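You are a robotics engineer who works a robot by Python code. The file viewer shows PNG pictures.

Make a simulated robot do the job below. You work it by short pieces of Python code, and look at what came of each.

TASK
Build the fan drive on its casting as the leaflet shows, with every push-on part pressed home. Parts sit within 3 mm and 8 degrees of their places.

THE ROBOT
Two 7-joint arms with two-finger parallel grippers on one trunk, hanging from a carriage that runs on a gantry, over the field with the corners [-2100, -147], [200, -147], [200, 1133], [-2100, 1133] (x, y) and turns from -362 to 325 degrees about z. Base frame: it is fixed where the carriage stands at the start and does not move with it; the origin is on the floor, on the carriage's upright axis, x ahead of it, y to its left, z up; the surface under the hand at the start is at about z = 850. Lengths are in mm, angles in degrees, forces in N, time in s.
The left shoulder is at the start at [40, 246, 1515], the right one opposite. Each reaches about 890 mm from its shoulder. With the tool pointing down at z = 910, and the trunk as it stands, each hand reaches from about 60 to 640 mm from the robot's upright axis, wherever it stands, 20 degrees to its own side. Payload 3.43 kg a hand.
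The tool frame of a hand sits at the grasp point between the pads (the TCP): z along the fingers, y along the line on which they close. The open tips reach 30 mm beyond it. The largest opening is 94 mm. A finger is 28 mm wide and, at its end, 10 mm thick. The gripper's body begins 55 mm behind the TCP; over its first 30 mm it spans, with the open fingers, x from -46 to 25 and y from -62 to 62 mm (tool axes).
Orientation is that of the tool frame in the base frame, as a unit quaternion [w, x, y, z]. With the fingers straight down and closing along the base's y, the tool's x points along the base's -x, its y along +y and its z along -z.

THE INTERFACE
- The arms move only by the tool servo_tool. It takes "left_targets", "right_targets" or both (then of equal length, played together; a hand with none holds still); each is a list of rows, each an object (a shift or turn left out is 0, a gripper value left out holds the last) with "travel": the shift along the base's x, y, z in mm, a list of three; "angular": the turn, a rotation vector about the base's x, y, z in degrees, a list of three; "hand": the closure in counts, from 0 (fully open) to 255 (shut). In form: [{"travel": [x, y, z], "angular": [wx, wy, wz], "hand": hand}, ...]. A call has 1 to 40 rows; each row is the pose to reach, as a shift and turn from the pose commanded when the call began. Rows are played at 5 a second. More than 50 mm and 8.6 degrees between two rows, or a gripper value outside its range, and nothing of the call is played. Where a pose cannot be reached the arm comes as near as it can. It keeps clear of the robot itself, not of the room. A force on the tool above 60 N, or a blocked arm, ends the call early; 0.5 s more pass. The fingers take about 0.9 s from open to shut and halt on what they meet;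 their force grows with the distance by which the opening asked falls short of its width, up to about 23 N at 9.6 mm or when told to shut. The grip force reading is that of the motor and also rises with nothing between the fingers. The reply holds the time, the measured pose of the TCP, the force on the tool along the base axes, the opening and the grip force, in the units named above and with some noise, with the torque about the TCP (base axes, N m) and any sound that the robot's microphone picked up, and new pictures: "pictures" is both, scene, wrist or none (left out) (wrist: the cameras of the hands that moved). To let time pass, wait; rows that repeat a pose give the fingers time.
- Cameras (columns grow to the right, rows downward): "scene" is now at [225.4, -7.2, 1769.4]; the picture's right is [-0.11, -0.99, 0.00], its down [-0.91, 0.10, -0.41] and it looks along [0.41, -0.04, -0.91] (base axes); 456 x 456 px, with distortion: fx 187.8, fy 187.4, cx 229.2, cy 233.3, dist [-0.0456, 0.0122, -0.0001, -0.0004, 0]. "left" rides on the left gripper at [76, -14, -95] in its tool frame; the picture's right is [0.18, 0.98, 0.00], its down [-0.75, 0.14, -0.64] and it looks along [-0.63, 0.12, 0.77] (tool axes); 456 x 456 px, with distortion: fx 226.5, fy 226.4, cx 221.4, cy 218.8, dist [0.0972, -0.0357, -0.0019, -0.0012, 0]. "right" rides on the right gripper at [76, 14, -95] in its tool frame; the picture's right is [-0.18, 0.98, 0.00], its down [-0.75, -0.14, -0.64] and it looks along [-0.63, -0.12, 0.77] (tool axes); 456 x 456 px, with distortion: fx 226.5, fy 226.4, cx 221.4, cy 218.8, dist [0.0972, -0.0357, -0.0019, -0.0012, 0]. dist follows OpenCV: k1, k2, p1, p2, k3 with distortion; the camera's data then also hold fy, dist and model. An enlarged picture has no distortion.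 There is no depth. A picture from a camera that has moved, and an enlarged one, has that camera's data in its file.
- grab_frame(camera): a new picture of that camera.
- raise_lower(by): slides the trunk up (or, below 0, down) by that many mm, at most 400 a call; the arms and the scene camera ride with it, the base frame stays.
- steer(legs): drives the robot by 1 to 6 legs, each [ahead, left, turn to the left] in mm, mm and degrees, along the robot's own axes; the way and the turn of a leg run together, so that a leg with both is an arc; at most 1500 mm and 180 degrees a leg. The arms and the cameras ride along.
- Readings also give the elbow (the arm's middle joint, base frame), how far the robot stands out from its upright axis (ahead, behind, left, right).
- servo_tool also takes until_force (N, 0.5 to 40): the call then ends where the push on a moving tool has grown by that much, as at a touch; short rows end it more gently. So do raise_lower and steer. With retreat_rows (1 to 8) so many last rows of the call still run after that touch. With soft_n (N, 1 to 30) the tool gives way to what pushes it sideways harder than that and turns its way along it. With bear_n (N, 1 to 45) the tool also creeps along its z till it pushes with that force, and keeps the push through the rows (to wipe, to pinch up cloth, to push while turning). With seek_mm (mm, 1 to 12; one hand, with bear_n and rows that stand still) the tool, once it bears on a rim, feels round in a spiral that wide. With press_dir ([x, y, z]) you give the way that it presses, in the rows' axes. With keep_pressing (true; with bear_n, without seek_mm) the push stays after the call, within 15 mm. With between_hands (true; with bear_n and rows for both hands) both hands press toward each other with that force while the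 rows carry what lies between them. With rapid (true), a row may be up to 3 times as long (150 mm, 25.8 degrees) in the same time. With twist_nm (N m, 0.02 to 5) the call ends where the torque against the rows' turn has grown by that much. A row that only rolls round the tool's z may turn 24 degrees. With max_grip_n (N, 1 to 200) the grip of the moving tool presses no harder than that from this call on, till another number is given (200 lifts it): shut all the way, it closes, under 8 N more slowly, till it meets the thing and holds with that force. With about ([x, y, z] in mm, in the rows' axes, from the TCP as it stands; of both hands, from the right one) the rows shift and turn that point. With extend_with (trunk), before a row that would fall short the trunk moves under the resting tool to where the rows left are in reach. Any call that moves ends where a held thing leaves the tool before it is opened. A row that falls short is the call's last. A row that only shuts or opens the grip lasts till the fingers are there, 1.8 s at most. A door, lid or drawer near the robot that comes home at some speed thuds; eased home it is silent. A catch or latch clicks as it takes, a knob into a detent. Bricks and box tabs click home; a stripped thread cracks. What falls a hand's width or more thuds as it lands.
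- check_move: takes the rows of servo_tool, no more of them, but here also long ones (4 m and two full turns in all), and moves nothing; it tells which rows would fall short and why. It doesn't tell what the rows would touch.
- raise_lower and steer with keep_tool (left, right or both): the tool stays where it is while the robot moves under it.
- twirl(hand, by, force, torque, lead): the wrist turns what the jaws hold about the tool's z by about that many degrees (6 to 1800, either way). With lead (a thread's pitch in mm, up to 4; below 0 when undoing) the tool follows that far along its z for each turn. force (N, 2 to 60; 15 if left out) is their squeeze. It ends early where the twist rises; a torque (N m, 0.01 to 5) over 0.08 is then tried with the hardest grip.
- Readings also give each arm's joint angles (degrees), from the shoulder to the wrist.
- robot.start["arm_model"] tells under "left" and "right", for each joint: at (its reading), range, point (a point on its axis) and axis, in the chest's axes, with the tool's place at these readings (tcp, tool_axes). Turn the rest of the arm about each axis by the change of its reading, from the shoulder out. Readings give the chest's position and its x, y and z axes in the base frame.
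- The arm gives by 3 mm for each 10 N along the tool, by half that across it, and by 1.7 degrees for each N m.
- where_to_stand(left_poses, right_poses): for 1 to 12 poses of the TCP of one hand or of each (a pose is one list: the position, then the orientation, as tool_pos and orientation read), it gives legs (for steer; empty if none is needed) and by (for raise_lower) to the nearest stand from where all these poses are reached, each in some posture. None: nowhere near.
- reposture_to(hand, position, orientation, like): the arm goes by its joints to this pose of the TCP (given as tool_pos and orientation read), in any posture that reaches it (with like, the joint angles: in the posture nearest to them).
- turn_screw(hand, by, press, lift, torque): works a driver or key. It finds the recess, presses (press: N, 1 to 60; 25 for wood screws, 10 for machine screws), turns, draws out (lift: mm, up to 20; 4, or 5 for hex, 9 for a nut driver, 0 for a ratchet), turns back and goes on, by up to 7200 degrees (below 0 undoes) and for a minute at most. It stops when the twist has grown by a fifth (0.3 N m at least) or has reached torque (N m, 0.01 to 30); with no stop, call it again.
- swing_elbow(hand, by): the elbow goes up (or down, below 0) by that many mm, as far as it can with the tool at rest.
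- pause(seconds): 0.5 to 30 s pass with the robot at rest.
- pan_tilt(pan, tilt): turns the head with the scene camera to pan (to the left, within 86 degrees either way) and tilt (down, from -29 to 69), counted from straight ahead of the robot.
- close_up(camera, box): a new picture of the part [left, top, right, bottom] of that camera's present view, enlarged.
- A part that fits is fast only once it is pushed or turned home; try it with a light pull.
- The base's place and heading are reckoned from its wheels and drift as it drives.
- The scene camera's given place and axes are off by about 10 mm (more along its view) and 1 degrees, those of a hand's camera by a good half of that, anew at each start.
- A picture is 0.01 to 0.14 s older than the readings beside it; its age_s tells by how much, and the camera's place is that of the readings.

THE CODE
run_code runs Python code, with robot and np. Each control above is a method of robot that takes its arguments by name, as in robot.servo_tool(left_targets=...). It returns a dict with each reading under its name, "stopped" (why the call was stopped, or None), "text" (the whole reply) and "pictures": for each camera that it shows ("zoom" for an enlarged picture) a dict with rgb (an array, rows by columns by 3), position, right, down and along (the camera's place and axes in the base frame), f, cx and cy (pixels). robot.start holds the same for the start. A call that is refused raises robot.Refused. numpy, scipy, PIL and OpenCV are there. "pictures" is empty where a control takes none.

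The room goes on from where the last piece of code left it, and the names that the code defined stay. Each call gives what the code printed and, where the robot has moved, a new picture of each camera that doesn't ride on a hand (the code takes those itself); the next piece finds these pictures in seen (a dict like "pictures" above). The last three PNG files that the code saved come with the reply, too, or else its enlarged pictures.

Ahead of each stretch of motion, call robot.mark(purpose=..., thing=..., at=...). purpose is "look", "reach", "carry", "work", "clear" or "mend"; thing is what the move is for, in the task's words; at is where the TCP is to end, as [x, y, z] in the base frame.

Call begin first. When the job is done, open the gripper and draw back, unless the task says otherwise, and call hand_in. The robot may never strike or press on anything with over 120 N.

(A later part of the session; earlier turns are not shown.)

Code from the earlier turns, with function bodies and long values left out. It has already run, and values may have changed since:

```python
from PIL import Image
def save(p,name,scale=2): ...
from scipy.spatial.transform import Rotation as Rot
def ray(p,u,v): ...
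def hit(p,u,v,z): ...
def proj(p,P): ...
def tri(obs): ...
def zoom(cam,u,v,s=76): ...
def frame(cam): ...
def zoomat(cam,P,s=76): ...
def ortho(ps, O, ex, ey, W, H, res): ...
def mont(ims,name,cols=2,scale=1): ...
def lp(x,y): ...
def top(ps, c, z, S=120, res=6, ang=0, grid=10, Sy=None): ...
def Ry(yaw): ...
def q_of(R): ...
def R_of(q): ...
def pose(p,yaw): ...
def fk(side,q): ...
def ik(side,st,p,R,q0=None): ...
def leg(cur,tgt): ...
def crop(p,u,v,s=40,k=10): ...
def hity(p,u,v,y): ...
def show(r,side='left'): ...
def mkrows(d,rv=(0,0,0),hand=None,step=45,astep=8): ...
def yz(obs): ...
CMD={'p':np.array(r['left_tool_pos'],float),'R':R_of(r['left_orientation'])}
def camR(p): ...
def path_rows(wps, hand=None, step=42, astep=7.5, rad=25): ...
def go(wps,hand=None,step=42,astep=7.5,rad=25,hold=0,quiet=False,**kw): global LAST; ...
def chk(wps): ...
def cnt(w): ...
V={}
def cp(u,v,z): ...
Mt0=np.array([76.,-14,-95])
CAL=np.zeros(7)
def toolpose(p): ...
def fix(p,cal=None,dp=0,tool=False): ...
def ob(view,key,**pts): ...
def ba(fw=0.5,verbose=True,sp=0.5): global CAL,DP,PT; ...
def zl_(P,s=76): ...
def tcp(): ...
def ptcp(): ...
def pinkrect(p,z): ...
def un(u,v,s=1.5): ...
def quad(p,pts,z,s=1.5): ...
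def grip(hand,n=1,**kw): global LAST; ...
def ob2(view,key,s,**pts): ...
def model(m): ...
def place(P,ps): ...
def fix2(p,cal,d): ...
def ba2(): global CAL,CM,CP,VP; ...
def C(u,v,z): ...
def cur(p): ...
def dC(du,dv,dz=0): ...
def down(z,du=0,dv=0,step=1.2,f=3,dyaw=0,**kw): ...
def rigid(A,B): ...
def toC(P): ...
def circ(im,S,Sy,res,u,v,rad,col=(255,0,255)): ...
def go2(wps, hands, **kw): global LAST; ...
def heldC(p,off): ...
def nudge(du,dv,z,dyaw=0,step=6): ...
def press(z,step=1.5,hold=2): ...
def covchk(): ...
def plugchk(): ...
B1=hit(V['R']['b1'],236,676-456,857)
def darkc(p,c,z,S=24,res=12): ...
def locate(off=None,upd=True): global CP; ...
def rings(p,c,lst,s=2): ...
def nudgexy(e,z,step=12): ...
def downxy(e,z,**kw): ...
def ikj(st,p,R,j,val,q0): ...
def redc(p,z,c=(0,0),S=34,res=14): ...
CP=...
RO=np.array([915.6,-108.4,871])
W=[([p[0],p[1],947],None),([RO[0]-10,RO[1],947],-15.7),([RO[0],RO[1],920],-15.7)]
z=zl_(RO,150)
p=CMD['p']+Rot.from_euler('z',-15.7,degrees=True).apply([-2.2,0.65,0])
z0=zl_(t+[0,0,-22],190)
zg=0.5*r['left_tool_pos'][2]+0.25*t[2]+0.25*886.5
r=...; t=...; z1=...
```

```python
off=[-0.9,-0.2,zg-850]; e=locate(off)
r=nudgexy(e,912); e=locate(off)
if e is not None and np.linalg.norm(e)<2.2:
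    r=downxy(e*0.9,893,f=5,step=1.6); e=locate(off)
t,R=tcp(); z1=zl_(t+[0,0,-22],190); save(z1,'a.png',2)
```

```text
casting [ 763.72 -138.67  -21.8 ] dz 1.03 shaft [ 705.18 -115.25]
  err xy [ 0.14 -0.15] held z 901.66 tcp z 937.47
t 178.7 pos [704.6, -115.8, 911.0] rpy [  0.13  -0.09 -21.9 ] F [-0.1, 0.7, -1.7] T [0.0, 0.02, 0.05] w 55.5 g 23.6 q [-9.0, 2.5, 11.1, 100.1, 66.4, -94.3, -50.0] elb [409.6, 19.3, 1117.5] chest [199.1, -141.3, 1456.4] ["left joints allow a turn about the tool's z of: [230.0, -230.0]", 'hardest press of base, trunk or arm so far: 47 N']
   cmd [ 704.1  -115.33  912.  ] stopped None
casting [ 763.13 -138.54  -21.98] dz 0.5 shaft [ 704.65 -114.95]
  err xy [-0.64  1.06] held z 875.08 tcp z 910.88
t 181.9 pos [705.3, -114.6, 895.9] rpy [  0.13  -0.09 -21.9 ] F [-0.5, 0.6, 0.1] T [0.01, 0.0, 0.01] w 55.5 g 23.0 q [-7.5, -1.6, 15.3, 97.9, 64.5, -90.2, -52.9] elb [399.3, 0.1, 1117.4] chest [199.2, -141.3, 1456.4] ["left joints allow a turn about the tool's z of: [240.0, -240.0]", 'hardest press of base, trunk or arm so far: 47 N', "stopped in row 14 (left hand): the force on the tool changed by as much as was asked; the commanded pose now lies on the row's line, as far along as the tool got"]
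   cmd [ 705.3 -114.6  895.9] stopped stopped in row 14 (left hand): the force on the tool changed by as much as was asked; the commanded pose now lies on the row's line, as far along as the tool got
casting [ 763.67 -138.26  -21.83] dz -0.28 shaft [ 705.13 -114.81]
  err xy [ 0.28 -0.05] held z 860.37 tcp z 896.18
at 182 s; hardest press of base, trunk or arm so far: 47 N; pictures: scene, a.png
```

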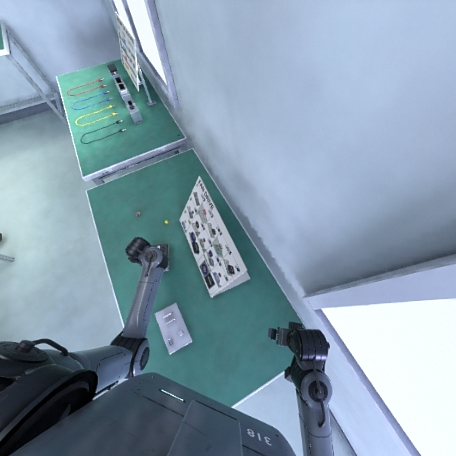

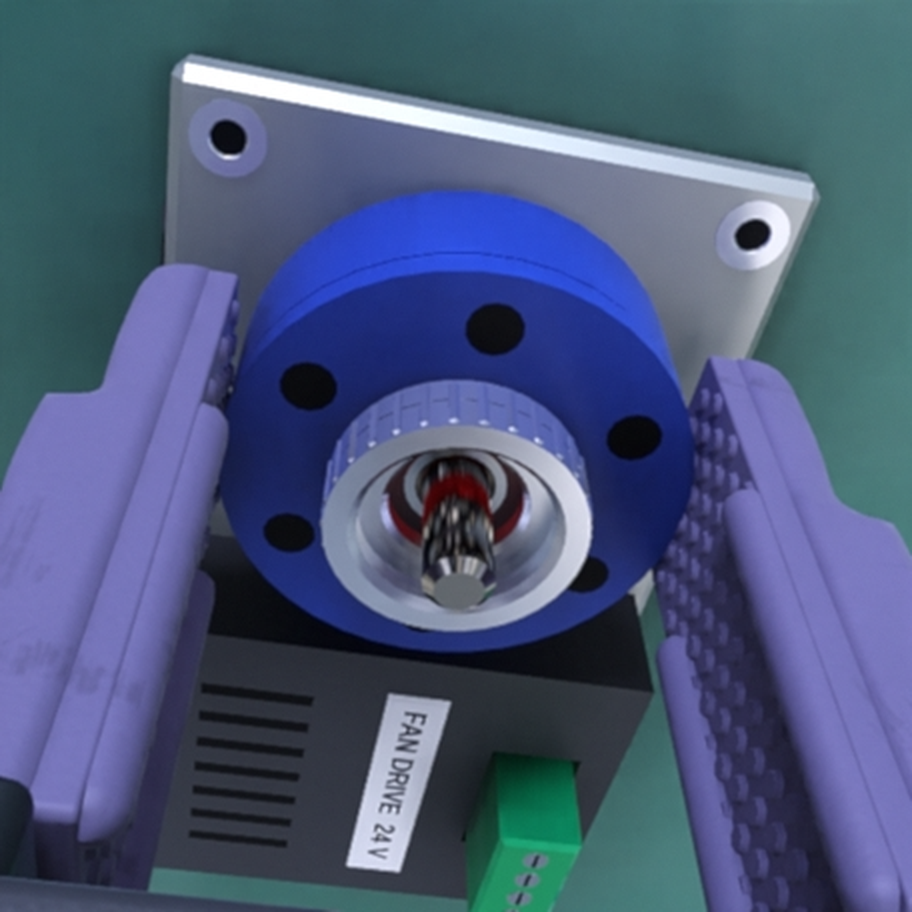

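```python
robot.mark(purpose='work',thing='rotor',at=[705,-115,896])
r=press(890,step=2); e=locate(off)
t,R=tcp(); z2=zl_(t+[0,0,-22],190)
mont([top(fix(zz,tool=True),[0,0],zg-870.7,84,8,0,2,Sy=64) for zz in (z1,z2)],'a.png')
```

```text
t 183.2 pos [704.0, -114.6, 893.0] rpy [  0.04  -0.23 -21.79] F [-4.2, 1.4, 15.5] T [0.04, 0.06, 0.0] w 55.5 g 23.1 q [-7.1, -2.3, 16.0, 97.5, 64.1, -89.6, -53.3] elb [397.5, -1.9, 1113.6] chest [199.3, -141.1, 1456.5] ["left joints allow a turn about the tool's z of: [240.0, -250.0]", 'hardest press of base, trunk or arm so far: 47 N']
   cmd [ 703.52 -114.37  890.  ] stopped None
tcp [ 704.45 -114.19  893.88] rpy [  0.09  -0.2  -21.71] cmd [ 703.52 -114.37  890.  ]
casting [ 763.04 -138.07  -21.9 ] dz -1.35 shaft [ 704.53 -114.55]
  err xy [-0.19  0.39] held z 858.99 tcp z 894.79
at 183 s; hardest press of base, trunk or arm so far: 47 N; pictures: scene, a.png
```

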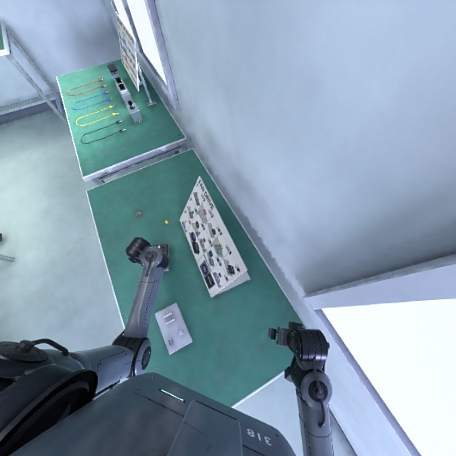

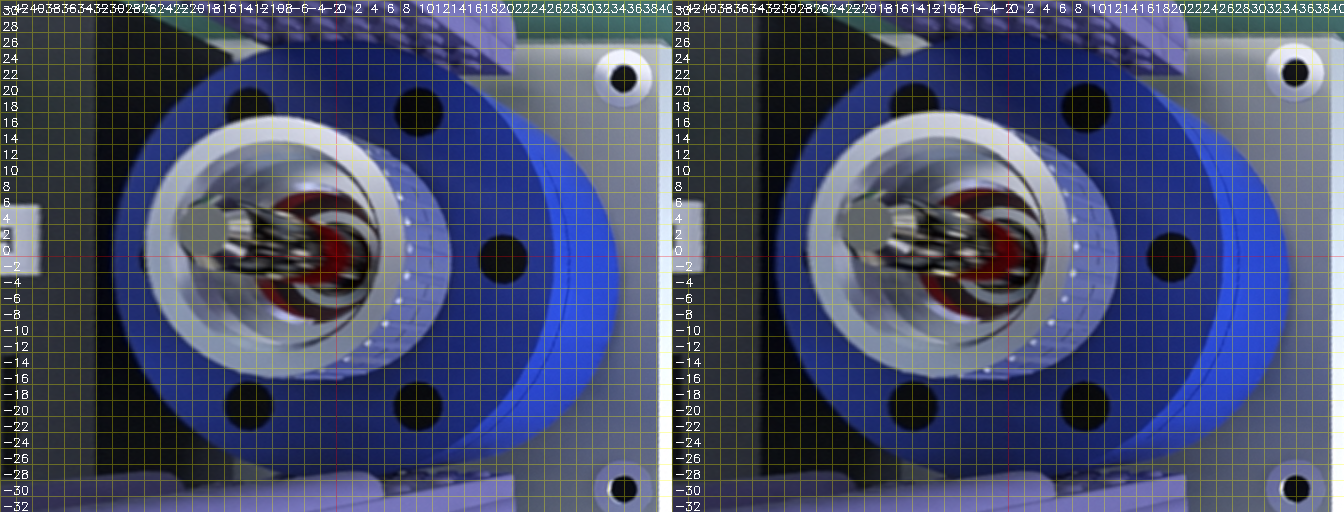

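```python
robot.mark(purpose='clear',thing='rotor',at=[704,-114,950])
r=go([(np.r_[CMD['p'][:2],895],None)],hand=cnt(64),hold=2)
p=CMD['p'].copy()
W=[([p[0],p[1],950],None),([B1[0]-1,B1[1],974],-15)]
txt=robot.check_move(left_targets=path_rows(W)[0])['text']; print(txt)
if r['left_width']>59 and txt.startswith('every'):
    robot.mark(purpose='reach',thing='second bearing',at=[B1[0],B1[1],883])
    r=go2(W,(35,cnt(34)),rad=15,hold=0)
    r=robot.raise_lower(by=-72); LAST=r; show(r)
    CMD['p']=CMD['p']+[0,0,-72]; t,R=ptcp()
    z=zl_(B1,90); b=redc(cur(z),857,B1[:2]); print(b, cur(z)['position']-toolpose(z)[1]@(Mt0+CAL[:3]))
    mont([z,zoomat('scene',C(-25,0,860),44)],'b.png'); chk([([b[0],b[1],883],None)])
```

```text
t 184.1 pos [704.0, -114.9, 895.2] rpy [  0.04  -0.23 -21.79] F [0.5, 0.5, -0.3] T [0.01, -0.02, 0.01] w 64.3 g 0.0 q [-7.3, -2.3, 16.0, 97.7, 64.1, -89.6, -53.2] elb [400.1, -1.1, 1112.7] chest [199.2, -141.2, 1456.4] ["left joints allow a turn about the tool's z of: [240.0, -240.0]", 'hardest press of base, trunk or arm so far: 47 N']
   cmd [ 703.52 -114.37  895.  ] stopped None
every row is in reach
t 186.6 pos [1018.8, -107.7, 972.3] rpy [ -0.13   0.1  -15.63] F [0.1, -0.2, 0.2] T [-0.03, 0.01, 0.01] w 33.2 g 0.1 q [46.4, 25.0, 32.2, 27.7, 35.1, -76.2, -40.3] elb [685.5, -83.6, 1268.2] chest [199.0, -141.2, 1456.7] ["left joints allow a turn about the tool's z of: [210.0, -220.0]", 'hardest press of base, trunk or arm so far: 47 N']
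t 188.0 pos [1019.7, -106.9, 901.1] rpy [ -0.02   0.11 -15.51] F [-0.6, -0.4, -0.1] T [0.01, -0.02, -0.01] w 33.2 g 0.1 q [46.0, 24.8, 32.1, 28.5, 35.4, -76.6, -40.4] elb [684.7, -79.0, 1192.8] chest [199.7, -141.3, 1383.1] ['hardest press of base, trunk or arm so far: 47 N']
tcp [1018.12 -106.29  901.24] rpy [  0.01   0.05 -15.43] cmd [1016.25 -104.88  902.  ]
[1015.61511677 -103.53524277    8.84106039    6.03318835] [1017.73972684 -105.79767586  901.17050457]
every row is in reach
at 188 s; hardest press of base, trunk or arm so far: 47 N; pictures: scene, b.png
```

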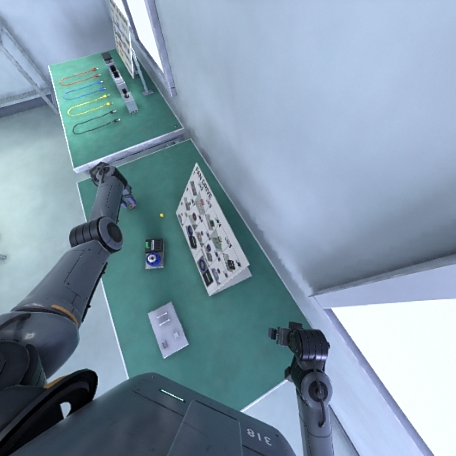

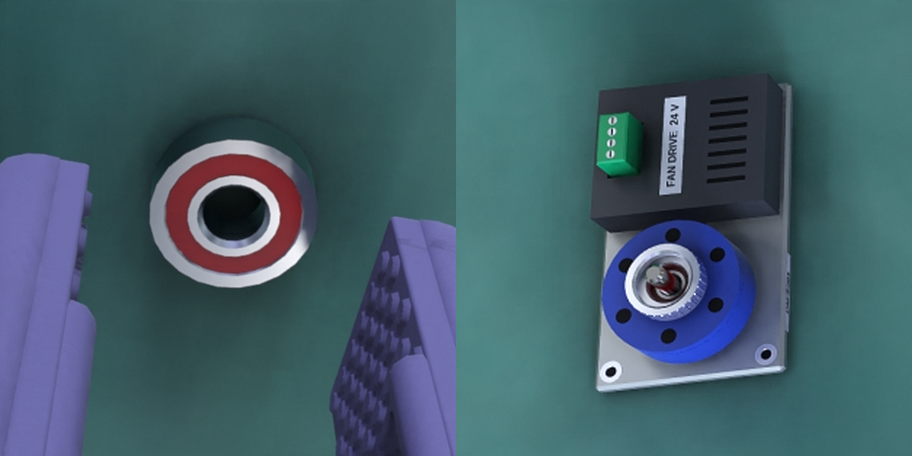

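```python
p=CMD['p']+[-2.1,2.3,0]
r=go([([p[0],p[1],895],None),([p[0],p[1],883.6],None)],step=9,rad=3,hold=1)
r=grip(255)
t,R=ptcp(); z0=zl_(t+[0,0,-26],100); zg=0.5*r['left_tool_pos'][2]+0.3*t[2]+0.2*883; print(zg,redc(fix(z0,tool=True),zg-857))
if 19<r['left_width']<23:
    SH=C(-63.06,0,897.5)
    robot.mark(purpose='carry',thing='second bearing',at=[SH[0],SH[1],920])
    r=robot.raise_lower(by=70); LAST=r; show(r); CMD['p']=CMD['p']+[0,0,70]
    r=go([([SH[0],SH[1],948],CP[2]),([SH[0],SH[1],935],None)],step=40,rad=12,hold=1)
    t,R=ptcp(); z1=zl_(t+[0,0,-26],100); bc=redc(fix(z1,tool=True),zg-857); print(bc)
    off=[bc[0],bc[1],zg-850]; e=locate(off)
    mont([top(fix(zz,tool=True),[0,0],zg-857,40,14,0,2,Sy=34) for zz in (z0,z1)],'a.png')
    Image.fromarray(rings(cur(zl_(t+[0,0,-42],130)),C(-63.06,0,0),[(15,889.5),(28,880.3),(2.8,897.5)])).save('b.png')
```

```text
t 189.0 pos [1017.9, -104.8, 883.0] rpy [ -0.02   0.11 -15.4 ] F [-0.2, -0.3, 0.9] T [-0.04, -0.01, 0.02] w 33.2 g 0.0 q [46.6, 25.6, 33.6, 24.0, 31.5, -72.8, -37.5] elb [688.7, -79.2, 1198.5] chest [199.6, -141.2, 1383.1] ["left joints allow a turn about the tool's z of: [200.0, -210.0]", 'hardest press of base, trunk or arm so far: 47 N']
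   cmd [1014.15 -102.58  883.6 ] stopped None
t 190.0 pos [1017.9, -104.8, 883.0] rpy [ -0.02   0.11 -15.4 ] F [0.1, 0.3, -0.4] T [0.01, -0.03, 0.03] w 20.8 g 22.9 q [46.6, 25.6, 33.6, 24.1, 31.6, -72.8, -37.6] elb [686.5, -76.6, 1196.9] chest [199.6, -141.3, 1383.1] ["left joints allow a turn about the tool's z of: [200.0, -210.0]", 'hardest press of base, trunk or arm so far: 47 N']
tcp [1016.49 -104.68  883.04] rpy [ -0.     0.12 -15.43] cmd [1014.15 -102.58  883.6 ]
883.0126663835255 [-0.218922   -0.19016716  8.82884832  6.15124318]
t 191.4 pos [1017.6, -104.3, 951.9] rpy [ -0.02   0.11 -15.4 ] F [0.8, 0.4, 0.3] T [-0.03, -0.02, -0.03] w 20.8 g 23.2 q [47.2, 25.9, 33.8, 22.6, 31.1, -71.9, -37.3] elb [686.8, -79.2, 1271.9] chest [199.3, -141.4, 1455.0] ['hardest press of base, trunk or arm so far: 47 N']
t 193.6 pos [707.5, -116.6, 936.1] rpy [ -0.07  -0.25 -22.01] F [-0.2, -0.1, -0.7] T [-0.03, -0.01, 0.02] w 20.8 g 23.8 q [-11.1, 8.7, 6.4, 104.8, 66.1, -100.6, -43.6] elb [428.6, 53.0, 1118.0] chest [198.2, -142.2, 1453.4] ["left joints allow a turn about the tool's z of: [210.0, -220.0]", 'hardest press of base, trunk or arm so far: 47 N']
   cmd [ 704.53 -114.55  935.  ] stopped None
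tcp [ 706.57 -118.02  934.52] rpy [ -0.1   -0.26 -21.94] cmd [ 704.53 -114.55  935.  ]
[-0.28983866 -0.20636467  8.85855555  6.09980491]
casting [ 762.36 -137.25  -21.88] dz -0.65 shaft [ 703.84 -113.75]
  err xy [-2.35  2.45] held z 902.96 tcp z 935.97
at 194 s; hardest press of base, trunk or arm so far: 47 N; pictures: scene, a.png, b.png
```

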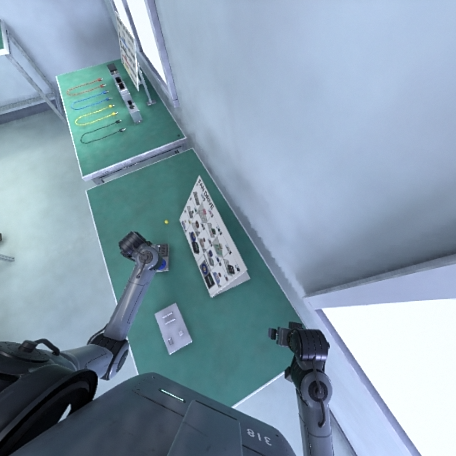

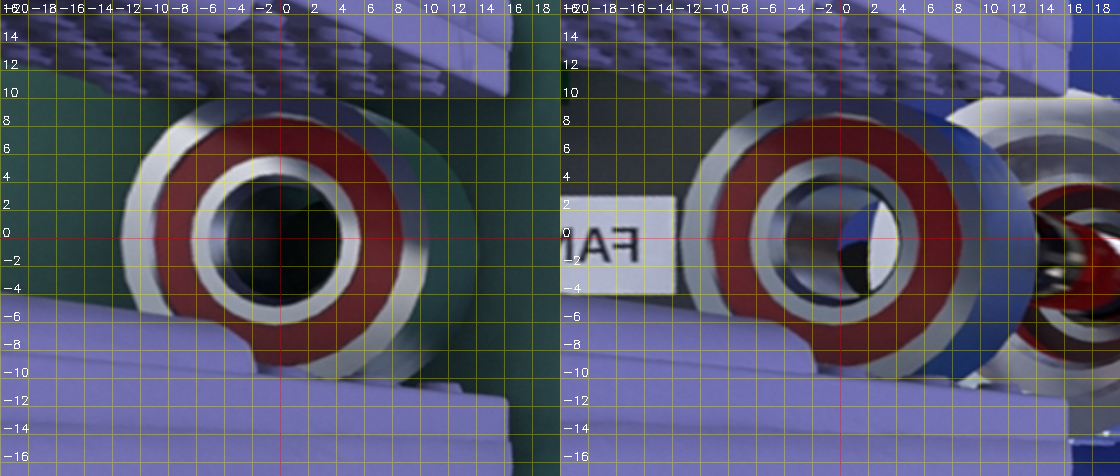

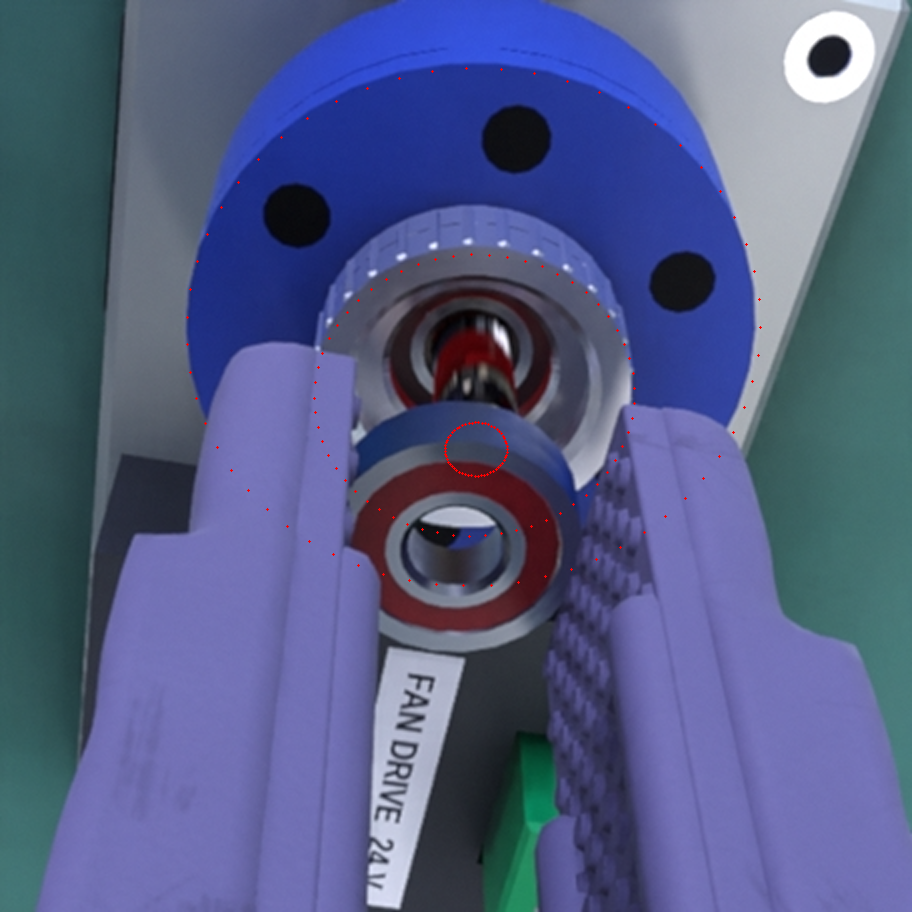

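```python
r=nudgexy(e,932,step=4); e=locate(off)
if e is not None and np.linalg.norm(e)<1.5:
    r=downxy(e*0.8,917,f=6,step=1.5); e=locate(off)
t,R=tcp(); z1=zl_(t+[0,0,-30],130); print(redc(fix(z1,tool=True),zg-857)); save(z1,'a.png',2)
```

```text
t 194.5 pos [705.3, -114.6, 933.0] rpy [ -0.07  -0.25 -22.01] F [-0.2, -0.5, -0.5] T [-0.05, 0.0, 0.02] w 20.8 g 23.3 q [-11.4, 7.8, 7.3, 104.8, 66.1, -99.8, -44.7] elb [425.1, 50.5, 1117.6] chest [198.1, -142.4, 1453.4] ["left joints allow a turn about the tool's z of: [210.0, -220.0]", 'hardest press of base, trunk or arm so far: 47 N']
   cmd [ 702.18 -112.11  932.  ] stopped None
casting [ 762.25 -137.9   -21.88] dz -0.54 shaft [ 703.73 -114.4 ]
  err xy [-0.4  -0.65] held z 899.75 tcp z 932.76
t 197.3 pos [705.3, -116.0, 918.6] rpy [ -0.07  -0.25 -22.01] F [-0.5, 0.3, -0.2] T [0.03, 0.0, 0.01] w 20.8 g 22.4 q [-10.2, 4.4, 9.7, 102.4, 65.6, -96.6, -47.5] elb [416.6, 33.5, 1120.0] chest [198.2, -142.4, 1453.4] ["left joints allow a turn about the tool's z of: [220.0, -230.0]", 'hardest press of base, trunk or arm so far: 47 N', "stopped in row 11 (left hand): the force on the tool changed by as much as was asked; the commanded pose now lies on the row's line, as far along as the tool got"]
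   cmd [ 705.3 -116.   918.6] stopped stopped in row 11 (left hand): the force on the tool changed by as much as was asked; the commanded pose now lies on the row's line, as far along as the tool got
casting [ 762.7  -137.53  -21.86] dz 0.01 shaft [ 704.17 -114.06]
  err xy [0.43 0.24] held z 886.05 tcp z 919.06
[-0.24599955 -0.21598974  8.74656754  6.15662278]
at 197 s; hardest press of base, trunk or arm so far: 47 N; pictures: scene, a.png
```

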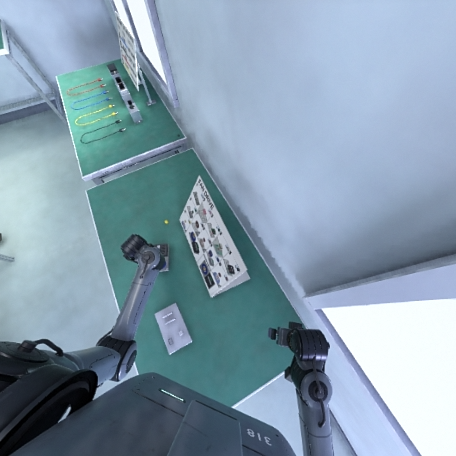

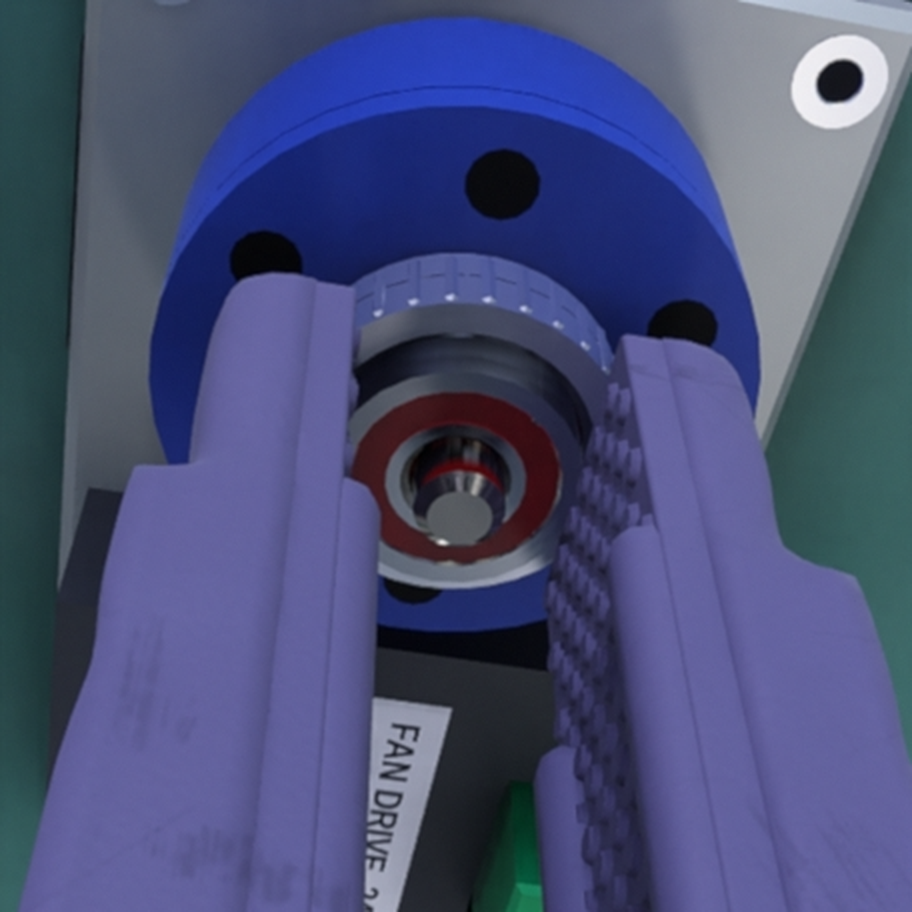

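```python
r=grip(cnt(28),n=2)
e=locate([0,0,30]); t,R=tcp(); z1=zl_(t+[0,0,-30],100); q=cur(z1)
for h in (888,889,890,891,892,893): print(h,toC(np.r_[redc(q,h,C(-63.06,0,0)[:2])[:2],0]).round(2))
Image.fromarray(rings(q,C(-63.06,0,0),[(15,889),(11,889),(2.8,897.5)])).save('b.png')
```

```text
t 198.2 pos [705.3, -116.0, 918.6] rpy [ -0.07  -0.25 -22.01] F [-0.5, -0.1, 0.7] T [0.0, 0.01, -0.01] w 27.7 g 0.0 q [-10.2, 4.4, 9.7, 102.4, 65.6, -96.5, -47.5] elb [416.6, 33.5, 1120.0] chest [198.2, -142.4, 1453.4] ["left joints allow a turn about the tool's z of: [220.0, -230.0]", 'hardest press of base, trunk or arm so far: 47 N']
casting [ 762.68 -137.56  -21.84] dz 0.06 shaft [ 704.15 -114.1 ]
  err xy [ 0.59 -0.11] held z 889.02 tcp z 919.01
888 [-61.41   0.05   0.  ]
889 [-62.09  -0.09   0.  ]
890 [-62.77  -0.23   0.  ]
891 [-63.45  -0.38   0.  ]
892 [-64.13  -0.52   0.  ]
893 [-64.81  -0.67   0.  ]
at 198 s; hardest press of base, trunk or arm so far: 47 N; pictures: scene, b.png
```

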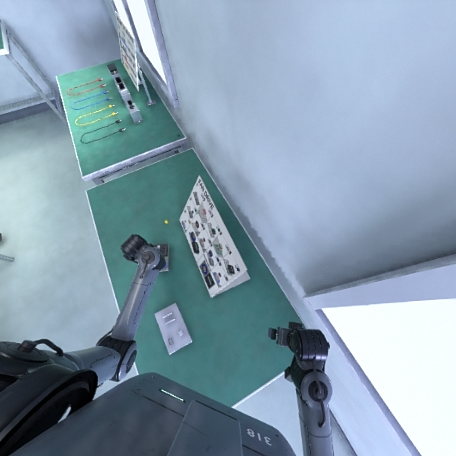

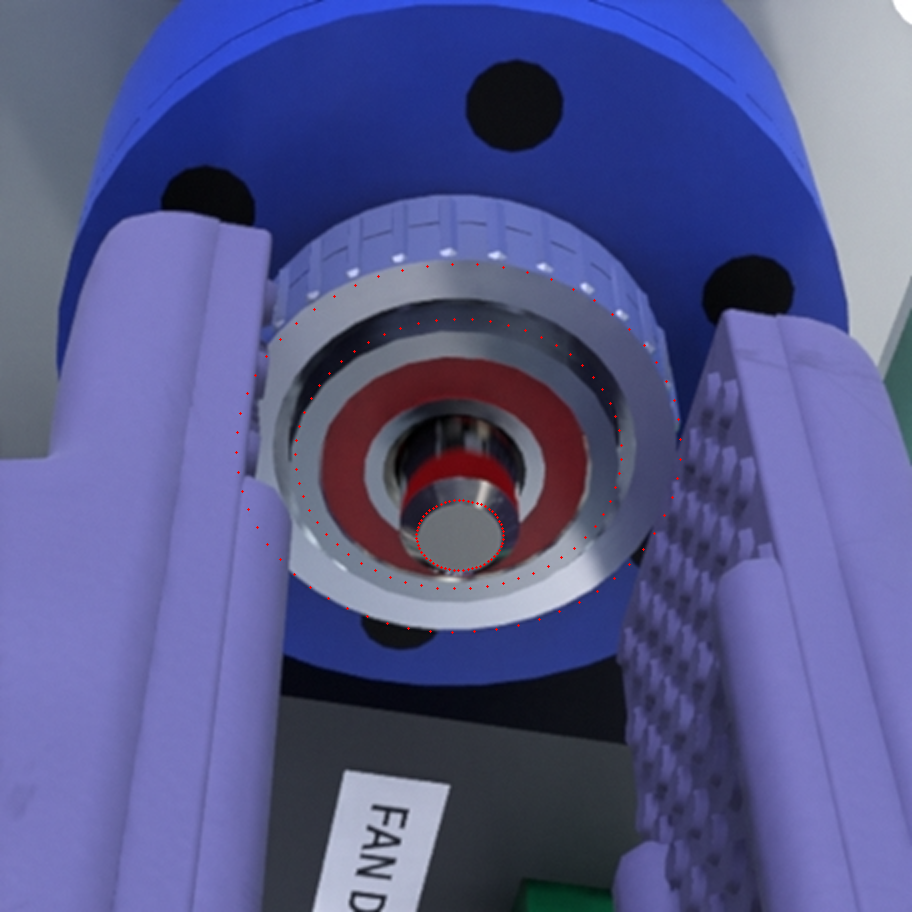

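```python
robot.mark(purpose='work',thing='second bearing',at=[704,-114,920])
r=go([(CMD['p']+[0.4,0,5.5],None)],step=8,quiet=True)
r=grip(cnt(13))
r=go([(np.r_[CMD['p'][:2],913],None)],step=2.5,hold=2); e=locate([0,0,30])
CAP=np.array([900.6,-220.3,861])
robot.mark(purpose='reach',thing='yellow cap',at=[CAP[0],CAP[1],883])
p=CMD['p'].copy()
W=[([p[0],p[1],945],None),([CAP[0]-12,CAP[1]+7,940],-25),([CAP[0]-2.5,CAP[1]+2.5,903],-25)]
txt=robot.check_move(left_targets=path_rows(W+[([CAP[0],CAP[1],882],None)])[0])['text']; print(txt)
if txt.startswith('every'):
    r=go2(W,(12,cnt(27)),rad=15)
    t,R=ptcp(); z=zl_(CAP,76); print(cur(z)['position']-toolpose(z)[1]@(Mt0+CAL[:3]))
    mont([top(cur(z),CAP[:2],h,30,18,-25,2) for h in (861,850)],'a.png')
```

```text
t 199.6 pos [704.2, -114.4, 924.3] rpy [  0.07  -0.34 -22.49] F [-0.4, -0.5, -0.6] T [0.01, -0.04, 0.01] w 12.9 g 0.1 q [-10.8, 5.7, 8.7, 103.5, 65.5, -97.8, -46.5] elb [417.7, 38.8, 1117.9] chest [198.1, -142.4, 1453.4] ["left joints allow a turn about the tool's z of: [220.0, -230.0]", 'hardest press of base, trunk or arm so far: 47 N']
t 201.3 pos [706.1, -114.8, 920.3] rpy [ -0.2   -0.16 -22.48] F [-7.1, 2.8, 26.6] T [0.09, 0.2, -0.01] w 12.9 g 0.3 q [-10.3, 4.7, 9.5, 102.6, 65.2, -97.1, -47.4] elb [415.6, 33.4, 1114.3] chest [198.4, -141.9, 1453.6] ["left joints allow a turn about the tool's z of: [230.0, -230.0]", 'hardest press of base, trunk or arm so far: 47 N']
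   cmd [ 702.27 -112.62  913.  ] stopped None
casting [ 762.77 -137.32  -21.83] dz -0.44 shaft [ 704.23 -113.87]
  err xy [ 0.39 -0.16] held z 890.75 tcp z 920.75
every row is in reach
t 203.5 pos [901.3, -219.2, 903.2] rpy [  0.3   -0.28 -25.65] F [-0.4, 0.3, 0.4] T [0.03, 0.01, -0.01] w 26.7 g 0.0 q [31.4, 6.2, 25.6, 50.4, 43.5, -77.9, -44.8] elb [578.7, -126.2, 1180.3] chest [198.2, -142.3, 1453.8] ["left joints allow a turn about the tool's z of: [320.0, -310.0]", 'hardest press of base, trunk or arm so far: 47 N']
tcp [ 899.8  -220.45  903.61] rpy [  0.23  -0.26 -25.44] cmd [ 898.1 -217.8  903. ]
[ 899.47478741 -218.68772484  903.40282477]
at 203 s; hardest press of base, trunk or arm so far: 47 N; pictures: scene, a.png
```

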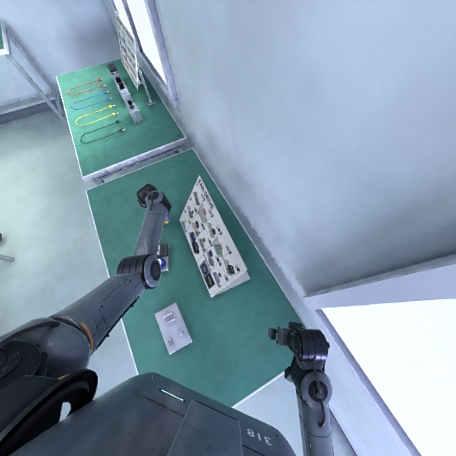

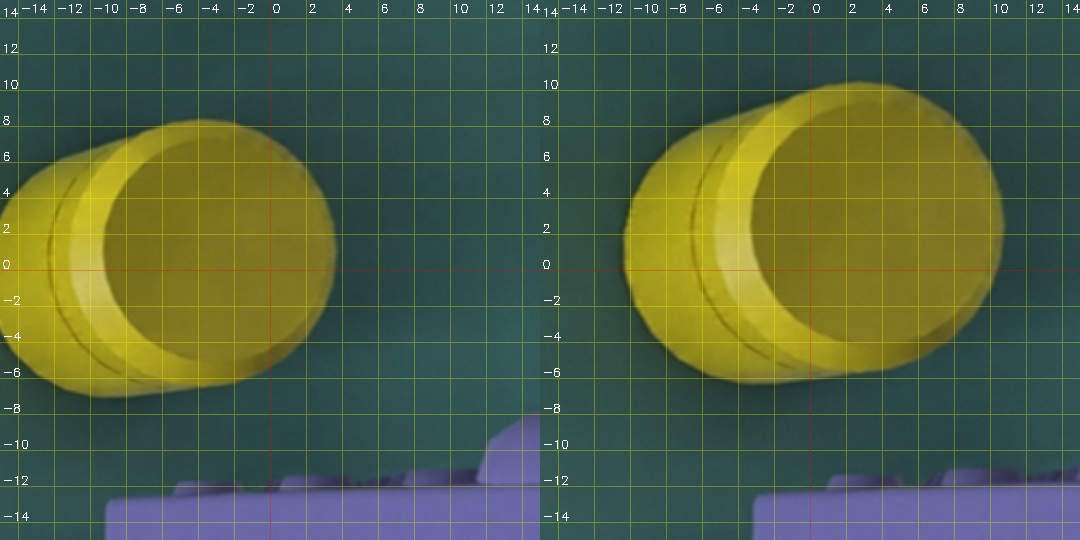

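```python
p=CMD['p']+Rot.from_euler('z',-25,degrees=True).apply([-1.4,0,0])
r=go([([p[0],p[1],896],None),([p[0],p[1],882.2],None)],step=9,rad=3,hold=1)
r=grip(255)
t,R=ptcp(); z0=zl_(t+[0,0,-26],80); zg=0.5*r['left_tool_pos'][2]+0.3*t[2]+0.2*882.2; print(zg)
if 12<r['left_width']<16:
    SH=C(-63.06,0,897.5)+[-1.5,1.2,0]
    robot.mark(purpose='carry',thing='yellow cap',at=[704,-114,922])
    r=go([(CMD['p']+[0,0,58],None),([SH[0],SH[1],946],CP[2]),([SH[0],SH[1],935],None)],step=38,rad=12,hold=1)
    t,R=ptcp(); z1=zl_(t+[0,0,-26],80); e=locate([0,0,zg-850])
    mont([top(fix(zz,tool=True),[0,0],zg-h,32,18,0,2,Sy=22) for h in (861,850) for zz in (z0,z1)],'a.png')
```

```text
t 204.6 pos [899.4, -219.5, 881.8] rpy [  0.19  -0.31 -25.54] F [-0.2, 0.7, -0.1] T [0.0, 0.02, 0.01] w 26.7 g 0.0 q [32.4, 5.9, 28.7, 46.0, 39.9, -73.2, -43.0] elb [580.1, -128.4, 1185.0] chest [198.2, -142.4, 1453.8] ["left joints allow a turn about the tool's z of: [320.0, -310.0]", 'hardest press of base, trunk or arm so far: 47 N']
   cmd [ 896.83 -217.21  882.2 ] stopped None
t 205.6 pos [899.2, -220.0, 882.6] rpy [  0.19  -0.31 -25.54] F [-0.5, -0.3, -0.1] T [-0.03, 0.0, 0.0] w 13.8 g 23.5 q [32.2, 5.8, 28.7, 46.4, 40.1, -73.4, -43.1] elb [581.8, -130.3, 1183.4] chest [198.2, -142.4, 1453.8] ["left joints allow a turn about the tool's z of: [320.0, -310.0]", 'hardest press of base, trunk or arm so far: 47 N']
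tcp [ 898.29 -219.5   881.89] rpy [  0.27  -0.24 -25.46] cmd [ 896.83 -217.21  882.2 ]
882.3071525602709
t 207.9 pos [706.4, -116.2, 934.9] rpy [  0.18  -0.32 -22.37] F [-0.8, -0.5, 0.6] T [0.02, 0.0, 0.0] w 13.8 g 22.5 q [-11.3, 9.2, 5.5, 104.8, 68.0, -100.5, -44.8] elb [433.2, 55.6, 1117.4] chest [198.2, -142.2, 1453.7] ["left joints allow a turn about the tool's z of: [200.0, -220.0]", 'hardest press of base, trunk or arm so far: 47 N']
   cmd [ 702.73 -112.67  935.  ] stopped None
tcp [ 704.05 -114.43  934.36] rpy [  0.3   -0.21 -22.28] cmd [ 702.73 -112.67  935.  ]
casting [ 763.39 -137.19  -21.92] dz 0.03 shaft [ 704.89 -113.65]
  err xy [0.5  0.41] held z 902.29 tcp z 934.6
at 208 s; hardest press of base, trunk or arm so far: 47 N; pictures: scene, a.png
```

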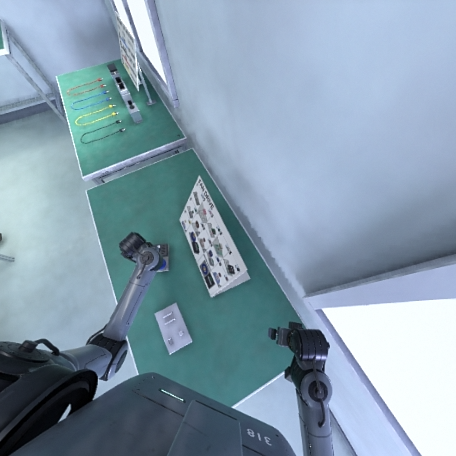

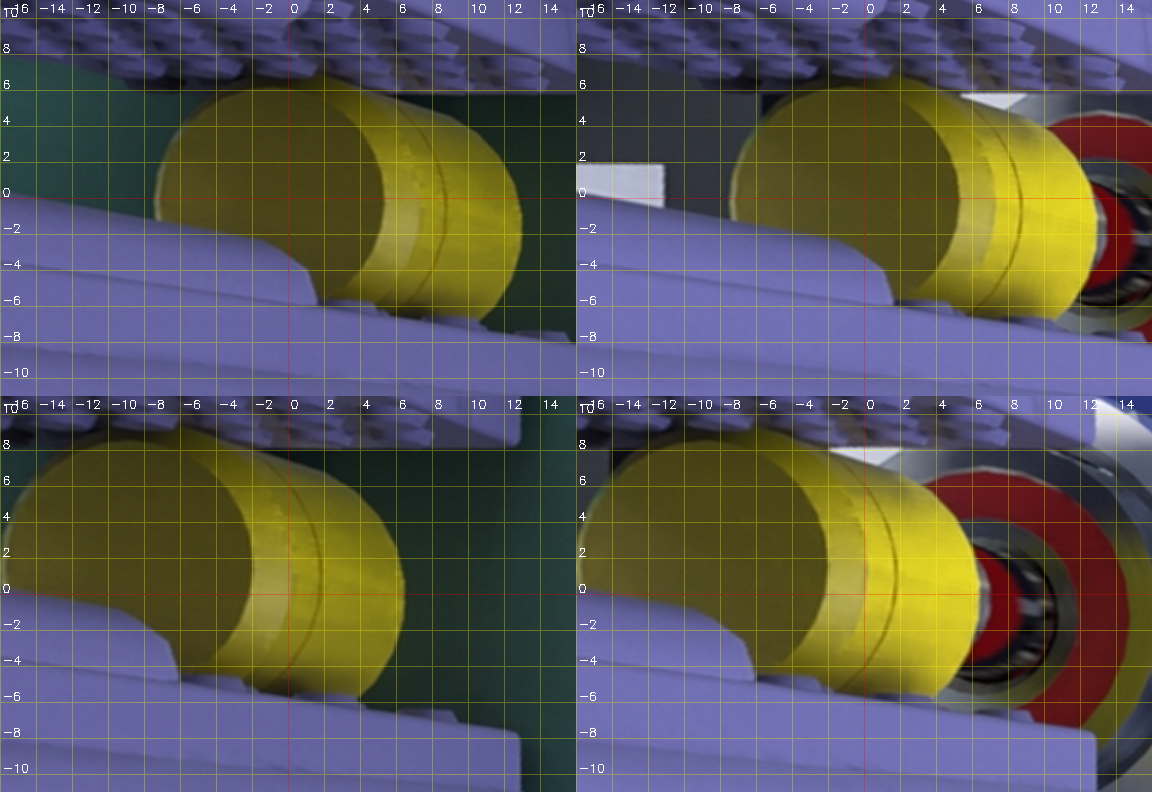

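```python
off=[-0.95,-0.15,zg-850]; e=locate(off)
r=downxy(e,921,f=6,step=1.4); e=locate(off)
def capchk():
    t,R=tcp(); z=zl_(t+[0,0,-28],90)
    a=top(fix(z,tool=True),[0,0],zg-861,48,19,0,2,Sy=22); b=rings(cur(z),C(-63.06,0,0),[(15,889),(11,890.5),(7.45,890.5)])
    Image.fromarray(np.vstack([a,b[100:750]])).save('a.png')
capchk()
```

```text
casting [ 763.42 -137.16  -21.89] dz -0.06 shaft [ 704.91 -113.65]
  err xy [-0.3   0.91] held z 902.38 tcp z 934.68
t 210.2 pos [705.0, -114.2, 929.2] rpy [  0.18  -0.32 -22.37] F [-0.3, 0.0, 0.2] T [0.0, 0.01, -0.01] w 13.8 g 23.5 q [-10.9, 7.5, 7.0, 103.7, 67.7, -99.1, -46.5] elb [426.1, 46.4, 1118.2] chest [198.1, -142.5, 1453.6] ["left joints allow a turn about the tool's z of: [220.0, -220.0]", 'hardest press of base, trunk or arm so far: 47 N', "stopped in row 9 (left hand): the force on the tool changed by as much as was asked; the commanded pose now lies on the row's line, as far along as the tool got"]
   cmd [ 705.  -114.2  929.2] stopped stopped in row 9 (left hand): the force on the tool changed by as much as was asked; the commanded pose now lies on the row's line, as far along as the tool got
casting [ 762.75 -137.1   -21.93] dz 0.5 shaft [ 704.25 -113.56]
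  err xy [-0.48 -0.15] held z 896.25 tcp z 928.55
at 210 s; hardest press of base, trunk or arm so far: 47 N; pictures: scene, a.png
```

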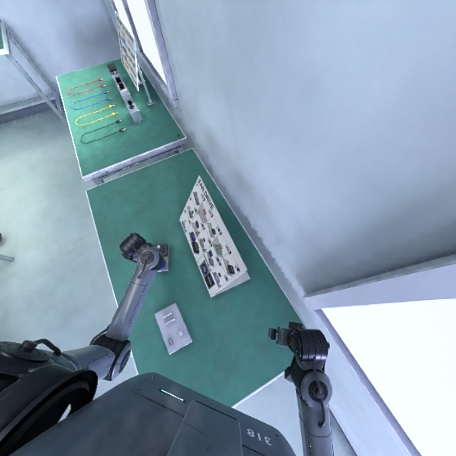

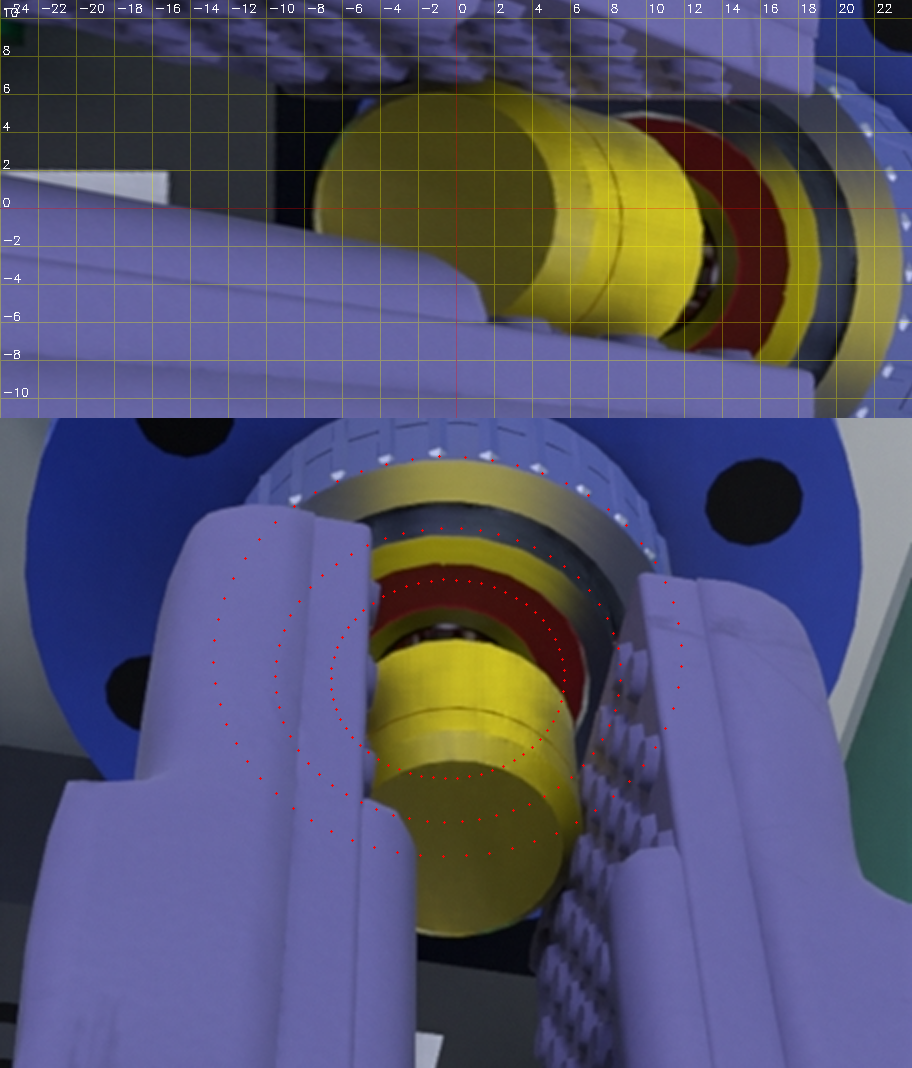

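```python
robot.mark(purpose='work',thing='yellow cap',at=[704,-114,922])
r=downxy([-0.65,-0.1],918,f=14,step=1.3); e=locate(off); capchk()
```

```text
t 212.6 pos [705.1, -114.7, 924.3] rpy [  0.18  -0.32 -22.37] F [0.0, -0.3, 0.0] T [0.01, -0.01, 0.0] w 13.8 g 23.3 q [-10.6, 6.2, 7.9, 103.0, 67.4, -97.9, -47.5] elb [423.6, 40.1, 1116.9] chest [198.2, -142.3, 1453.5] ["left joints allow a turn about the tool's z of: [220.0, -230.0]", 'heard: snap', 'hardest press of base, trunk or arm so far: 47 N', "stopped in row 10 (left hand): the force on the tool changed by as much as was asked; the commanded pose now lies on the row's line, as far along as the tool got"]
   cmd [ 705.1 -114.7  924.3] stopped stopped in row 10 (left hand): the force on the tool changed by as much as was asked; the commanded pose now lies on the row's line, as far along as the tool got
casting [ 762.95 -137.1   -21.87] dz -0.09 shaft [ 704.43 -113.62]
  err xy [-0.08  0.04] held z 891.17 tcp z 923.48
at 213 s; hardest press of base, trunk or arm so far: 47 N; pictures: scene, a.png
```

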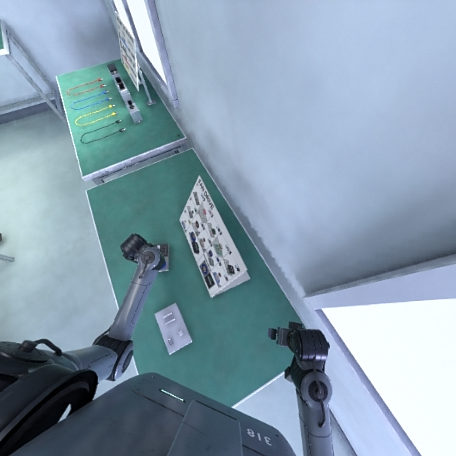

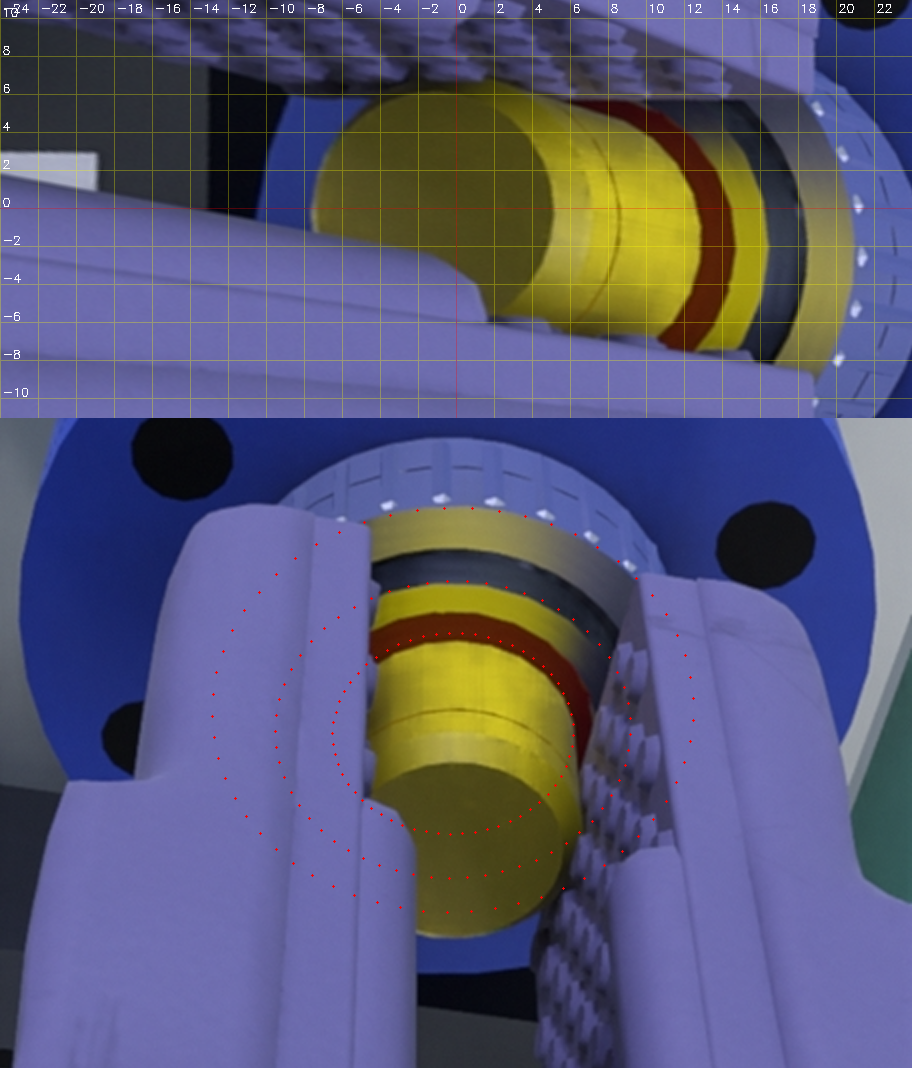

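```python
z_=CMD['p'][2]
r=press(z_+4,step=2.5,hold=3); e=locate(off,upd=False); capchk()
```

```text
t 213.9 pos [703.7, -114.2, 926.4] rpy [  0.13  -0.09 -22.37] F [0.1, -1.1, -4.8] T [-0.02, 0.01, -0.03] w 13.8 g 23.4 q [-10.9, 7.2, 7.2, 103.5, 67.4, -98.9, -46.4] elb [423.2, 46.7, 1117.5] chest [197.9, -142.4, 1453.7] ["left joints allow a turn about the tool's z of: [220.0, -220.0]", 'hardest press of base, trunk or arm so far: 47 N']
   cmd [ 701.78 -111.86  927.38] stopped None
tcp [ 701.94 -114.78  924.76] rpy [  0.16   0.06 -22.28] cmd [ 701.78 -111.86  927.38]
casting [ 760.69 -136.5   -21.84] dz 2.87 shaft [ 702.15 -113.05]
  err xy [-1.15  0.47] held z 890.4 tcp z 922.71
at 214 s; hardest press of base, trunk or arm so far: 47 N; pictures: scene, a.png
```

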